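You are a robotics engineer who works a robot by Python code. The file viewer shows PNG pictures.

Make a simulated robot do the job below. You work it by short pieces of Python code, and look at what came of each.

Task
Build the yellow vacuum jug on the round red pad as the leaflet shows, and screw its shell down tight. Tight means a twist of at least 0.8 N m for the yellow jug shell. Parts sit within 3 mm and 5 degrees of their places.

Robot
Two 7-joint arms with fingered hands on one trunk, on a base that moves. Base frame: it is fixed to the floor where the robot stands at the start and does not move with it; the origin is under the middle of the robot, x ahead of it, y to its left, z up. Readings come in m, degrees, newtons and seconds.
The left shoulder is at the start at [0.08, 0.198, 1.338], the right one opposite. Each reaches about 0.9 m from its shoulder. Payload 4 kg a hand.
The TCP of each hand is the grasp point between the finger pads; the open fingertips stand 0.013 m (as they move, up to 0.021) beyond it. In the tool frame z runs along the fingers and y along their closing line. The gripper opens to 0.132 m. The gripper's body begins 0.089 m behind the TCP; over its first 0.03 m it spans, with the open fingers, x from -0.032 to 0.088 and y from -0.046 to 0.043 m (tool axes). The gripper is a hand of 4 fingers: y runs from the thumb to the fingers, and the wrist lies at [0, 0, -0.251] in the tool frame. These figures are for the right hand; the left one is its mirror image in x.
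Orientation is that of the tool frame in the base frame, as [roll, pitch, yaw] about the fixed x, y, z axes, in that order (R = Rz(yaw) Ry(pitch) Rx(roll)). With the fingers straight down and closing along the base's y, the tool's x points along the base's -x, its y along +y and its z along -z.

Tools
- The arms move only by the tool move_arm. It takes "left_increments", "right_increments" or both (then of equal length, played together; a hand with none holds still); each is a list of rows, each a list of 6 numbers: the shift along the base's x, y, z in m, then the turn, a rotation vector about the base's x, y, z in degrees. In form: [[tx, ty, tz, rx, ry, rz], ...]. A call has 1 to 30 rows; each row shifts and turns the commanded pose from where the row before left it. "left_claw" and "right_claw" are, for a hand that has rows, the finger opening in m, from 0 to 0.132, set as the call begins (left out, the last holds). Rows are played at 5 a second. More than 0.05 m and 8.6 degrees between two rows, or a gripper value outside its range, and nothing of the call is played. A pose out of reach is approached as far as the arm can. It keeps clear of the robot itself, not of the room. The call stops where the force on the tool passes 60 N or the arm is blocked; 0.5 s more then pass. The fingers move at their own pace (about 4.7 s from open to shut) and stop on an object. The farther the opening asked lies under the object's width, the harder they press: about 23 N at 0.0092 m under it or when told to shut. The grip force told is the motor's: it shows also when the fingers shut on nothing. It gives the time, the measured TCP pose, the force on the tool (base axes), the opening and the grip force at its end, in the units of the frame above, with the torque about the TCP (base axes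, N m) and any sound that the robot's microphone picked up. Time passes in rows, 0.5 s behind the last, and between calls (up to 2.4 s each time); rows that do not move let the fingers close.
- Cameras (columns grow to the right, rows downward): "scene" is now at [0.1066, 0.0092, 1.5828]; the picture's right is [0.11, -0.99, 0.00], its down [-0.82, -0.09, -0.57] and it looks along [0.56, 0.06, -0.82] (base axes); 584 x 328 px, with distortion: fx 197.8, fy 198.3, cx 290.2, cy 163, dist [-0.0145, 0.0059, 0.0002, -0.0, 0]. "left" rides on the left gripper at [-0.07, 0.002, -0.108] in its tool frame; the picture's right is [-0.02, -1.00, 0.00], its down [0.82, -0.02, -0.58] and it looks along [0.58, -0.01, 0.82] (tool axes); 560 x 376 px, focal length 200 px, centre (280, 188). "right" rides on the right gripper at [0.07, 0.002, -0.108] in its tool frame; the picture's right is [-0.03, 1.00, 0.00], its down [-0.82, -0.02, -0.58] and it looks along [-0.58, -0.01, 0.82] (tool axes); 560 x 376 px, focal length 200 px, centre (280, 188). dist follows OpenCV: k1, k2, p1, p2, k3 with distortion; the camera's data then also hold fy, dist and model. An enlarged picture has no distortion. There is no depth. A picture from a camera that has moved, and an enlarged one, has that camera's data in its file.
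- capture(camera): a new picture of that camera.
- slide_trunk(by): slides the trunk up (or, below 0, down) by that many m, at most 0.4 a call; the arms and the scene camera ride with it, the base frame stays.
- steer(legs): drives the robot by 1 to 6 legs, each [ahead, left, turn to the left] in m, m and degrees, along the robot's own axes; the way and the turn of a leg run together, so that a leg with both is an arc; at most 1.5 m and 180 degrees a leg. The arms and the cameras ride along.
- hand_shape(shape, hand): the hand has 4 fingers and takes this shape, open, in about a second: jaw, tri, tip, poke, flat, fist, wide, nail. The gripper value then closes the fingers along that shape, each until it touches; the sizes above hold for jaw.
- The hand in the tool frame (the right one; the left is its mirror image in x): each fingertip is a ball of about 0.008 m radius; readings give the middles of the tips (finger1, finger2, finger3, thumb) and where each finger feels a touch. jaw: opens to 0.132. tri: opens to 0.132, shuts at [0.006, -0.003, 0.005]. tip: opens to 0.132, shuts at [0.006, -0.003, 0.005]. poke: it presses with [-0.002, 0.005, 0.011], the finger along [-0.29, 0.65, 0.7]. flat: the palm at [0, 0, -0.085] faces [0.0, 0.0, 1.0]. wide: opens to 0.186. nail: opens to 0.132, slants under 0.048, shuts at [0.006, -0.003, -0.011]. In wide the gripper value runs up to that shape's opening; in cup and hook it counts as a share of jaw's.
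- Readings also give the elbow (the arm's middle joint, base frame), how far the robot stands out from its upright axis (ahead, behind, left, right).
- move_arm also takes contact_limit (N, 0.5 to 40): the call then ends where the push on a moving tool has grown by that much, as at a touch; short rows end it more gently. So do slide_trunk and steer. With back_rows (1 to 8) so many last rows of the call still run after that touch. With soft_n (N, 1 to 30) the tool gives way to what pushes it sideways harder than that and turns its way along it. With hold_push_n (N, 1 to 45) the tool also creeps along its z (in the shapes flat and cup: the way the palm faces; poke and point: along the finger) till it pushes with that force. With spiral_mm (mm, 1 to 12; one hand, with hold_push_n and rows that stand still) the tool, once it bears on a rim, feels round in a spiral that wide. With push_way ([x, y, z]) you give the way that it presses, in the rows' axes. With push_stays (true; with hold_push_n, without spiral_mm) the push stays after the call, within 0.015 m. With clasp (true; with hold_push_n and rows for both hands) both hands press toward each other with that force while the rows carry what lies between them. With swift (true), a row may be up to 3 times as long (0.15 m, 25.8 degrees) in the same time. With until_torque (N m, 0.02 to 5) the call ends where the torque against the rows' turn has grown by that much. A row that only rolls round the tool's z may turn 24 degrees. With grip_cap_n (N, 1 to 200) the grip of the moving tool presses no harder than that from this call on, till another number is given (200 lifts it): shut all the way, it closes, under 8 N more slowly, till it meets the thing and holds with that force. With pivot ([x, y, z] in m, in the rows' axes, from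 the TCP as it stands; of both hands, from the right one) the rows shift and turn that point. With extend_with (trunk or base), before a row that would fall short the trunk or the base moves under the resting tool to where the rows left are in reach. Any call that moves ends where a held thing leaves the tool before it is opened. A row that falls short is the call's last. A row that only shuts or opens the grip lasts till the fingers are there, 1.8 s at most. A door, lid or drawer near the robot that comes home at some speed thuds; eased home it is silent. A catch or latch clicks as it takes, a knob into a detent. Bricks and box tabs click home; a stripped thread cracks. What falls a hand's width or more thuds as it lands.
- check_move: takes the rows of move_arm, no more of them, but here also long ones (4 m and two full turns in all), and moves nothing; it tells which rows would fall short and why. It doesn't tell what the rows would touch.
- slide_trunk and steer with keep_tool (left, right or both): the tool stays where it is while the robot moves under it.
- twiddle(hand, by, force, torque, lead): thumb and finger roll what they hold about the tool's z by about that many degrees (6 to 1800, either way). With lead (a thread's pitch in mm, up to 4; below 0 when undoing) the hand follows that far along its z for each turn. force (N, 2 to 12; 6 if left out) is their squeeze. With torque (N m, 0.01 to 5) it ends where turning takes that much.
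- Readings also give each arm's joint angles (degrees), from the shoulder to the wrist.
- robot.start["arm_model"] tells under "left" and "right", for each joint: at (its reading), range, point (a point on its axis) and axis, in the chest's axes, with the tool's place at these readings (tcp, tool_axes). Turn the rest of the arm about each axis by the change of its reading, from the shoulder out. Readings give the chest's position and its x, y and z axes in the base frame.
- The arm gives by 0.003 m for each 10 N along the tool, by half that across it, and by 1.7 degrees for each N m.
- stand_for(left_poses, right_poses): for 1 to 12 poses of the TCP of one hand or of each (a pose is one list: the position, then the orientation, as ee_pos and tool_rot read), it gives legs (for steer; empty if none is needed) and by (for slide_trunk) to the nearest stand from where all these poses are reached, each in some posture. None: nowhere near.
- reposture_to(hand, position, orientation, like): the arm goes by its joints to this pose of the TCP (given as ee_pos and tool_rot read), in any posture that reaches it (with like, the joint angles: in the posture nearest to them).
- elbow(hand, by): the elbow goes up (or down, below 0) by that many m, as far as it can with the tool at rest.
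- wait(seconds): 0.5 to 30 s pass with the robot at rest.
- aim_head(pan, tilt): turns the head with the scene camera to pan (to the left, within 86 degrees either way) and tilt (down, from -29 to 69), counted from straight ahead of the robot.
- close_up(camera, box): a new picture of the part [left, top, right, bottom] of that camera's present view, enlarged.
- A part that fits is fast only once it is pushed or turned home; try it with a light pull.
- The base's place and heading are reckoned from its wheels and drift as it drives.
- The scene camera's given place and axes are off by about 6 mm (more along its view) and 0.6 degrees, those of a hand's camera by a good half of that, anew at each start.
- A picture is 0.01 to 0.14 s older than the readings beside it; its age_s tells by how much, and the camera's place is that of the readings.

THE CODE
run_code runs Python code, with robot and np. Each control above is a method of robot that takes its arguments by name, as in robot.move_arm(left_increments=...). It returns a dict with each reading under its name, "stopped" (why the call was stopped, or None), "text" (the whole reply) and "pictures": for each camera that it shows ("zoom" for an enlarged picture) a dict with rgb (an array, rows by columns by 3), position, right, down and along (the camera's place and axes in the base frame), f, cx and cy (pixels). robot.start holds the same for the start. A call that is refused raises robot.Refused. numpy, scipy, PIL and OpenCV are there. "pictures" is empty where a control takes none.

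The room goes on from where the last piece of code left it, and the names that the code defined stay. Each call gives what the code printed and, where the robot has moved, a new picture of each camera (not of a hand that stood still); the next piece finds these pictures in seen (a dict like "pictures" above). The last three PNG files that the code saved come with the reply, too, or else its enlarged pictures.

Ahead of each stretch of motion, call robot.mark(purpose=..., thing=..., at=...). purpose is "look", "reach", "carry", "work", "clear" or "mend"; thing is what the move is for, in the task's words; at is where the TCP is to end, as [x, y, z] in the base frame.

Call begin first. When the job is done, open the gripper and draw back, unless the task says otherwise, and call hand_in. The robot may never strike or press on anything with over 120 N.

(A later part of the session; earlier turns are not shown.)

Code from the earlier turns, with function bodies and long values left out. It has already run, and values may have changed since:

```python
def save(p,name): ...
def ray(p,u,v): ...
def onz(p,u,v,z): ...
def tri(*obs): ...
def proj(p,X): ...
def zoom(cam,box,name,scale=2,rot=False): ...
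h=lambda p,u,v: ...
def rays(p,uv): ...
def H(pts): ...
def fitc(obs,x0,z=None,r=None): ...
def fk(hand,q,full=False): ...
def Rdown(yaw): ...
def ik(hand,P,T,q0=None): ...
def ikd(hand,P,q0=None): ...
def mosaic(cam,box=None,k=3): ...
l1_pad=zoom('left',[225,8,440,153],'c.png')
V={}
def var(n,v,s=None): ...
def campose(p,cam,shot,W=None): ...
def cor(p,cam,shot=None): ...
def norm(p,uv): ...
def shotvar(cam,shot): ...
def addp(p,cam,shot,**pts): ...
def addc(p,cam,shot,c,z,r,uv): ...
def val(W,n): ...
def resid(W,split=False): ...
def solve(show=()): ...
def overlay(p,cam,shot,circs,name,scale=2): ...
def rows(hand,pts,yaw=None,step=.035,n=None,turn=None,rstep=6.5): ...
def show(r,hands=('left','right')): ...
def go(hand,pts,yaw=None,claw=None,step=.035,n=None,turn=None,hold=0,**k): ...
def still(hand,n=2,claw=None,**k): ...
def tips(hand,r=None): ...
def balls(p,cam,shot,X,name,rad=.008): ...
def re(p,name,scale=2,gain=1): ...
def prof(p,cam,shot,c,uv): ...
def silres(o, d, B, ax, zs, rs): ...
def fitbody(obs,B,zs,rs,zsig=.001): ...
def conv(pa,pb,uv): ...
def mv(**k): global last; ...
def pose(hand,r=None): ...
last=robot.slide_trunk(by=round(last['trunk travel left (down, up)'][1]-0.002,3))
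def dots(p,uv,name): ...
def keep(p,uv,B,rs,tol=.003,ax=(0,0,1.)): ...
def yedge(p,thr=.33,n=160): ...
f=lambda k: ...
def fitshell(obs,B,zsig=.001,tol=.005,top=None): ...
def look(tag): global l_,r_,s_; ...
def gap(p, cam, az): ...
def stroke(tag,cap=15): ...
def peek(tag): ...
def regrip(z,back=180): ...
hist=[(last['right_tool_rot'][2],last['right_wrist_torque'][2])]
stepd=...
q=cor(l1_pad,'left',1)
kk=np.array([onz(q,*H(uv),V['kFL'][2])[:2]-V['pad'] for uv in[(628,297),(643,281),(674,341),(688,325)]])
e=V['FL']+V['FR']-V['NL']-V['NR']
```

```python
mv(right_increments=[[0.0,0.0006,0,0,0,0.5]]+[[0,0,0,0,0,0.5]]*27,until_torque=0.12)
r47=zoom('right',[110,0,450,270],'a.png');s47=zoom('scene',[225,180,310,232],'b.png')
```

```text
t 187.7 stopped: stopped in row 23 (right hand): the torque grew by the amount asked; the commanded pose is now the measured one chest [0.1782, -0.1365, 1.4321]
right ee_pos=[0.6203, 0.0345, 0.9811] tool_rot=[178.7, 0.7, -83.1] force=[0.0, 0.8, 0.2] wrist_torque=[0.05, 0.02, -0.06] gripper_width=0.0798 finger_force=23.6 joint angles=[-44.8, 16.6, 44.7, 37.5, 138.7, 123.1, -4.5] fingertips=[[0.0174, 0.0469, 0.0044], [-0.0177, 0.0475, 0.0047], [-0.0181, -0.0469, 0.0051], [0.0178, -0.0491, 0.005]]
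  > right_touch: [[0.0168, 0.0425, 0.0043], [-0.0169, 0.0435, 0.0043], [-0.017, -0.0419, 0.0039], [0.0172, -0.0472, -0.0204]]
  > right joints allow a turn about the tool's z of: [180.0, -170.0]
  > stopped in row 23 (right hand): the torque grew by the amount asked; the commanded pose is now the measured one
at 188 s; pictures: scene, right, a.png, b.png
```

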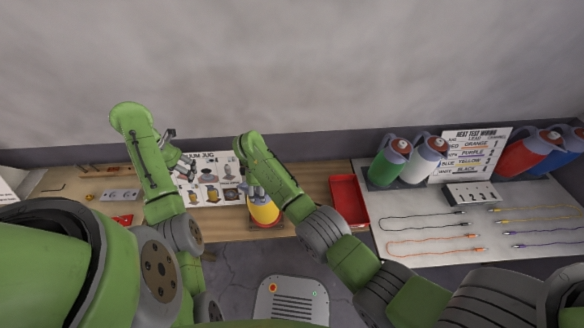

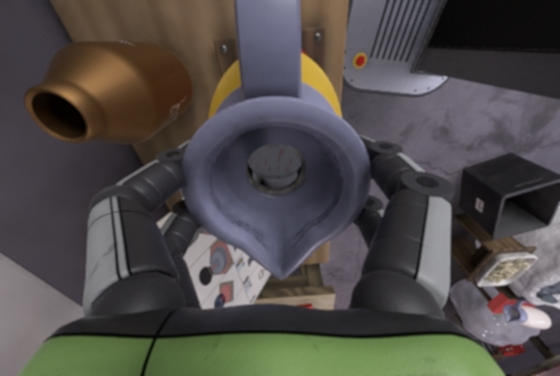

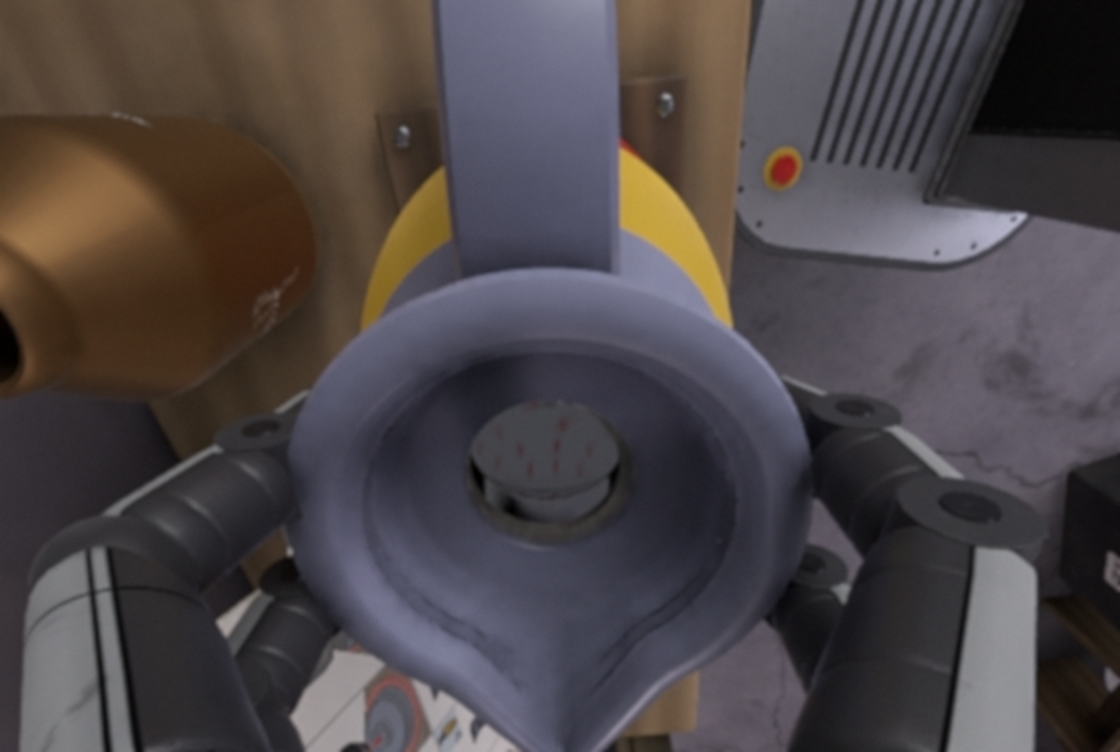

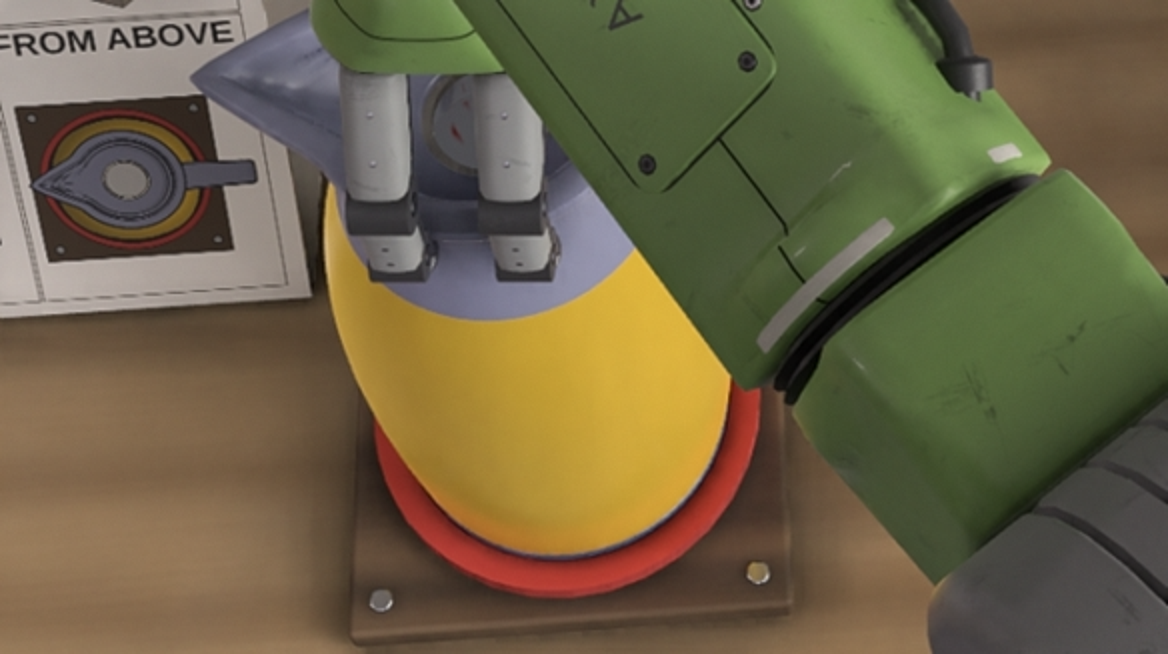

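```python
robot.mark(purpose='clear',thing='yellow vacuum jug',at=[0.62,-0.24,1.08])
still('right',2,claw=0.13)
r48=zoom('right',[220,125,330,205],'x.png')
go('right',[[0.62,0.0345,1.015],[0.62,0.03,1.05],[0.62,-0.06,1.075],[0.62,-0.24,1.08]],step=.032)
s49=zoom('scene',[220,165,320,232],'a.png');l49=zoom('left',[345,0,560,160],'b.png');re(r48,'c.png',gain=1.8)
```

```text
t 190.3 stopped: None chest [0.1779, -0.1368, 1.432]
right ee_pos=[0.6191, 0.036, 0.9837] tool_rot=[178.7, 0.6, -83.0] force=[0.0, -0.5, 0.7] wrist_torque=[0.03, 0.0, 0.02] gripper_width=0.1301 finger_force=0.1 joint angles=[-44.9, 16.2, 45.4, 37.6, 138.1, 123.9, -5.0] fingertips=[[0.0181, 0.0727, 0.0047], [-0.0181, 0.0733, 0.0052], [-0.0184, -0.0738, 0.0052], [0.0178, -0.0733, 0.0052]]
  > left_mean force: [0.05, 0.04, 0.08]
  > right_mean force: [0.21, 0.18, -0.36]
  > right joints allow a turn about the tool's z of: [180.0, -170.0]
t 193.6 stopped: None chest [0.1764, -0.1354, 1.4296]
right ee_pos=[0.6214, -0.2419, 1.078] tool_rot=[178.7, 0.6, -83.0] force=[0.2, 0.4, 0.2] wrist_torque=[0.02, 0.0, -0.03] gripper_width=0.1301 finger_force=0.0 joint angles=[-13.9, -28.1, 91.4, 50.8, 115.2, 154.5, -58.4] fingertips=[[0.0181, 0.0727, 0.0047], [-0.0181, 0.0733, 0.0052], [-0.0184, -0.0738, 0.0052], [0.0178, -0.0733, 0.0052]]
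  > right joints allow a turn about the tool's z of: [230.0, -120.0]
at 194 s; pictures: scene, right, a.png, b.png, c.png
```

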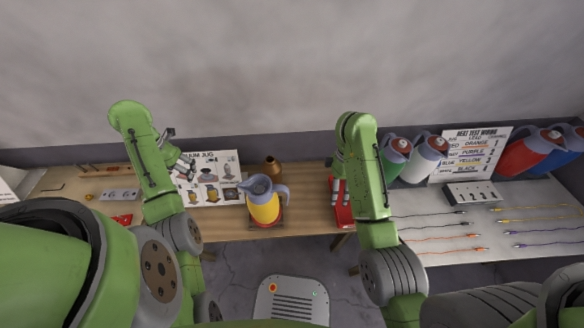

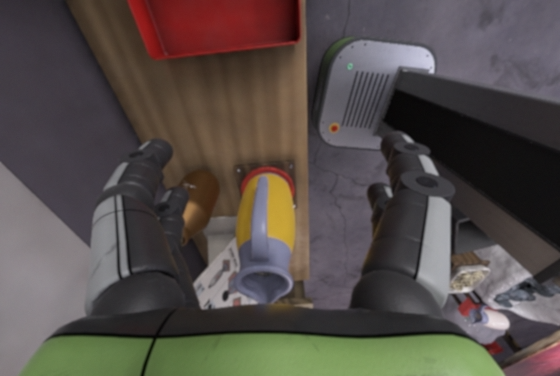

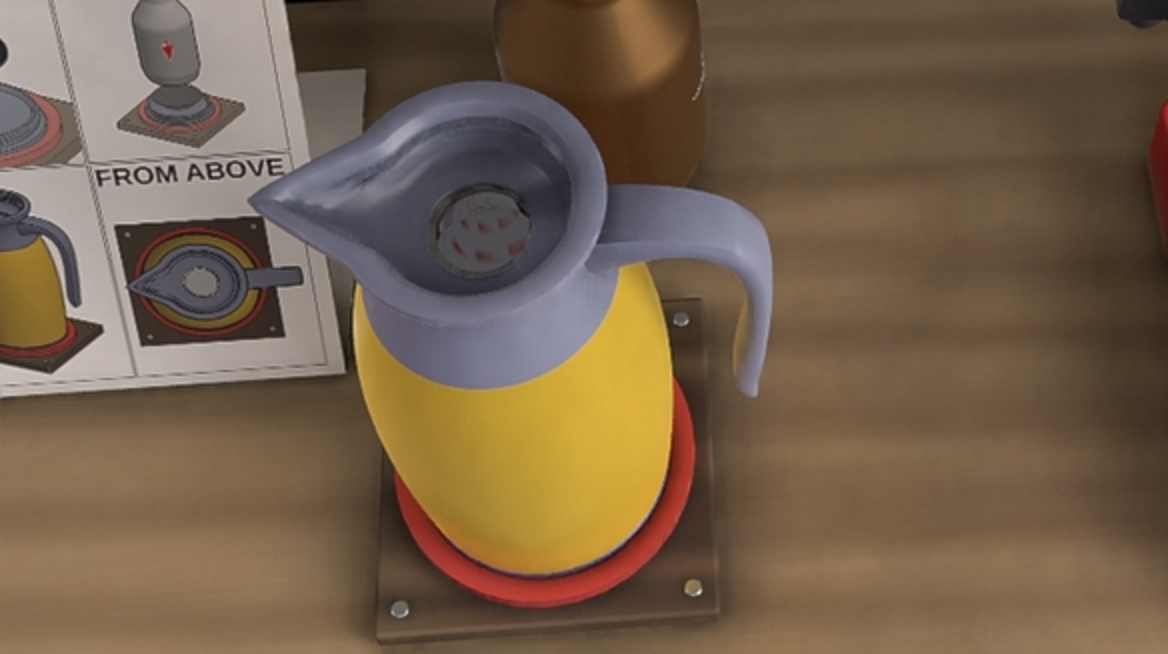

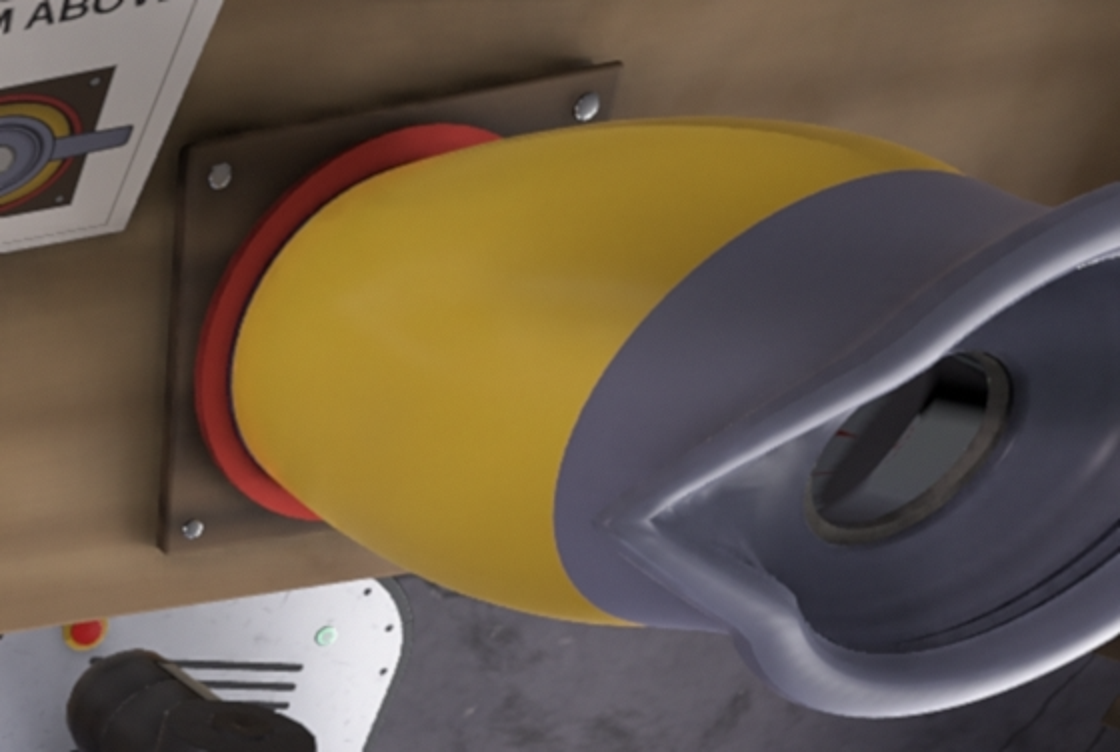

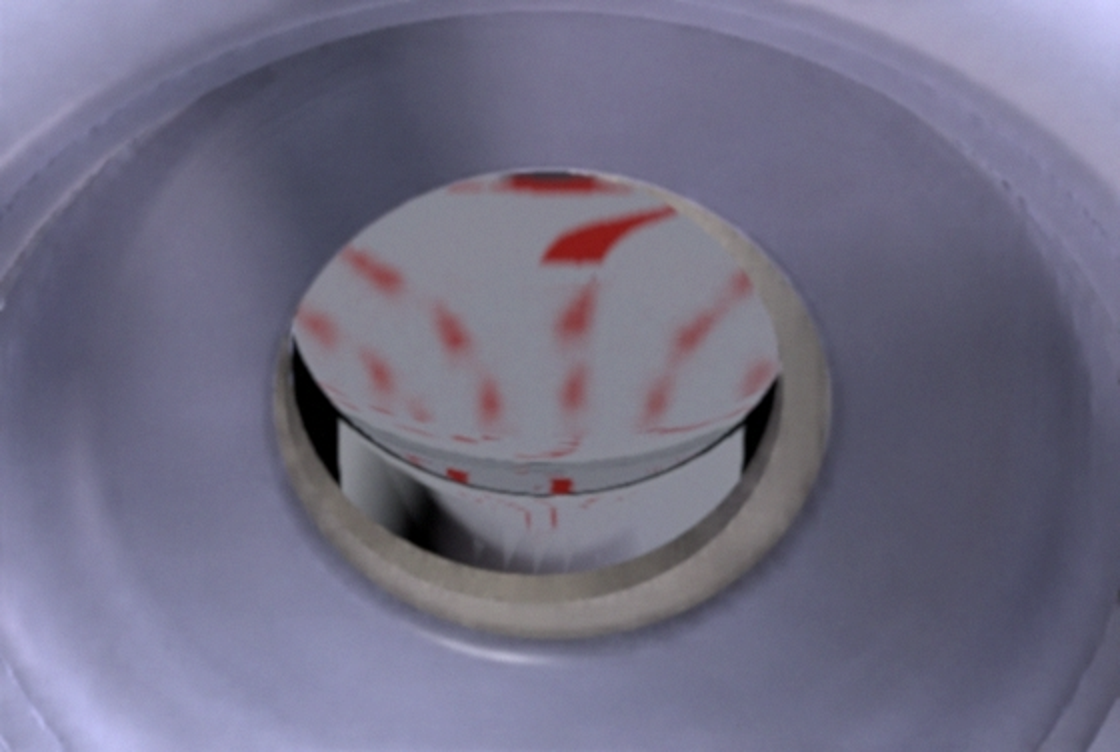

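```python
addp(s49,'scene',49,NL=(399,609),NR=(693,587),FR=(681,318));addp(l49,'left',49,FL=(220,176),FR=(587,106),NL=(193,529))
solve(['pad'])
qs,ql=cor(s49,'scene',49),cor(l49,'left',49)
hf=fitc([(qs,H([(429,230),(445,196),(484,183),(519,195),(533,227),(517,264),(478,278),(443,264)])),(ql,H([(806,495),(822,535),(850,546),(930,515),(1000,430),(1012,380),(980,350)]))],[.62,.035,.97,.02])[0];print('hole',hf)
x,K=fitshell([(qs,None),(ql,None)],[.62,.035,.7275],top=hf[:3])
sp=tri((qs,*H((249,202))),(ql,*H((594,523))));print(sp,np.degrees(np.arctan2(sp[0][1]-hf[1],sp[0][0]-hf[0]))-100.8)
z=zoom('scene',[240,145,310,190],'a.png');overlay(z,'scene',49,[(.8051,.0313,.912,.0237)],'a.png')
z=zoom('scene',[0,130,250,270],'b.png');z=zoom('right',[200,150,340,310],'c.png')
```

```text
rms 0.7742161150900473
  big ('left', 23, ('flm', 'fm_z+dzf', 'fi_r')) [-5.7 -0.6 -0.2 -0.3 -1. ]
pad [0.6196 0.0353] +- [0.0003 0.0003]
hole [0.6203 0.0351 0.9708 0.021 ]
bottom [0.6195 0.0357 0.7259] lean [ 0.18 -0.15] [93, 158]
(array([0.6084, 0.1217, 0.9982]), [0.00035204376164912465, 0.0003520437616489358]) -3.0254428349822717
at 194 s; pictures: a.png, b.png, c.png
```

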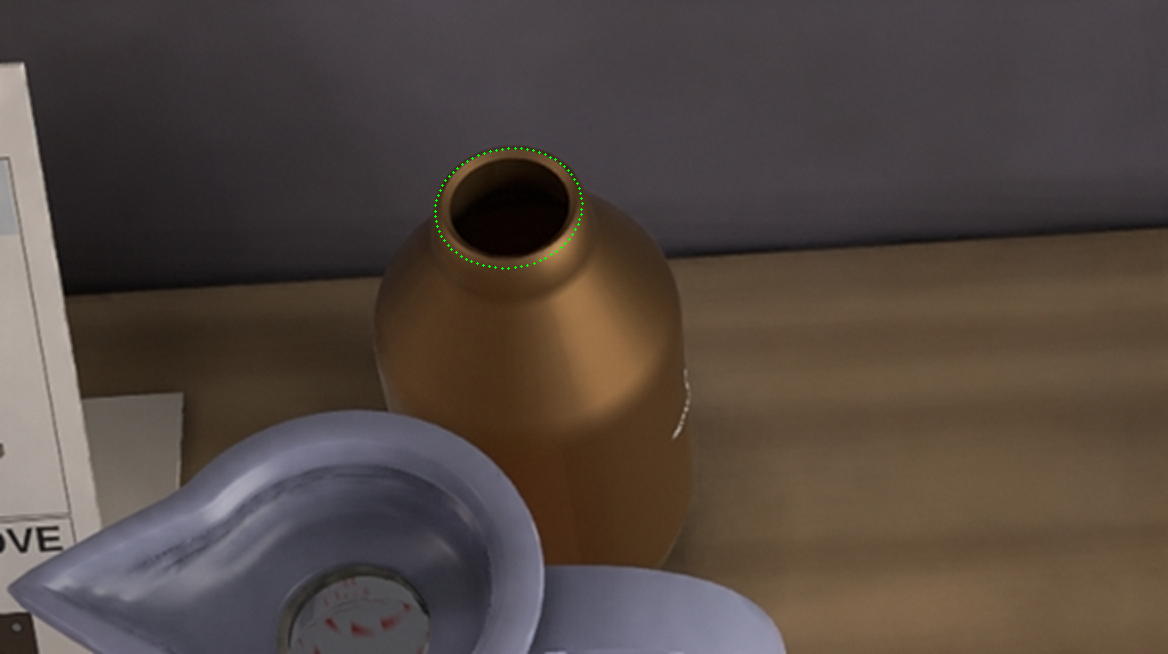

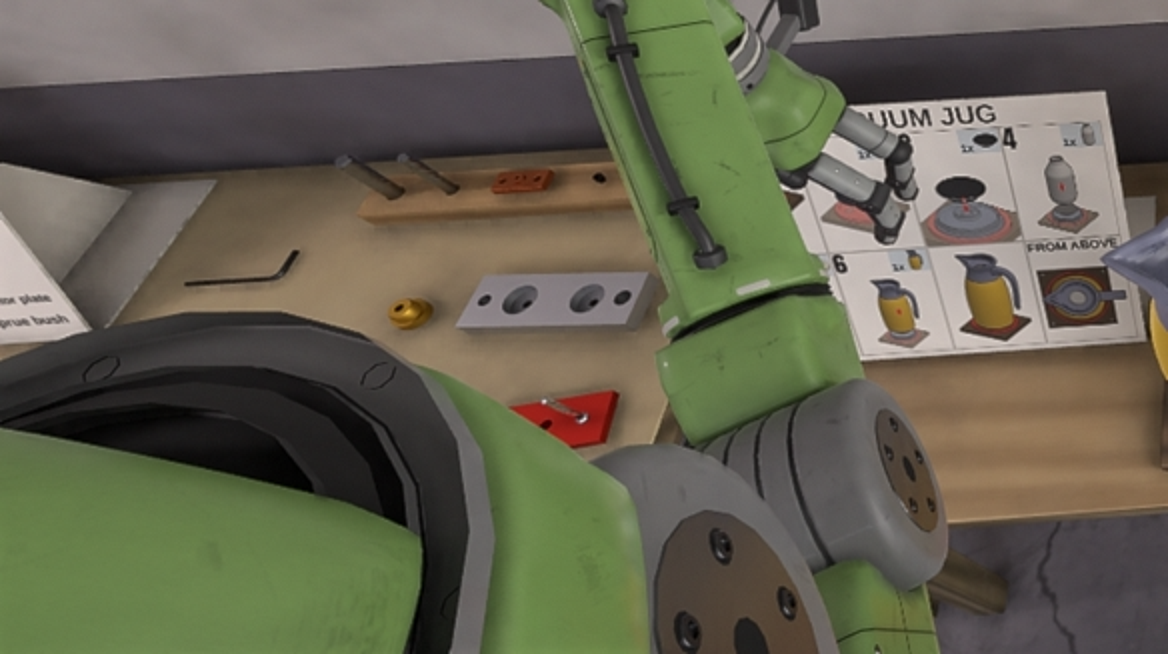

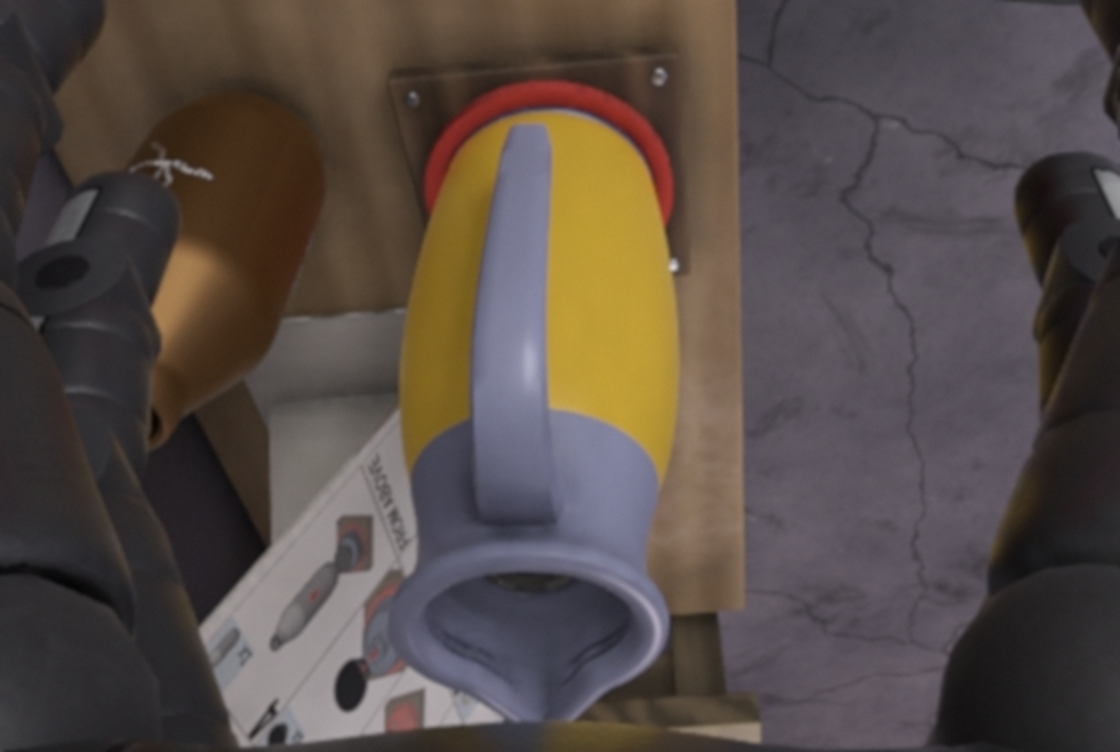

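Request:
hand_in()

```text
Handed in.
```

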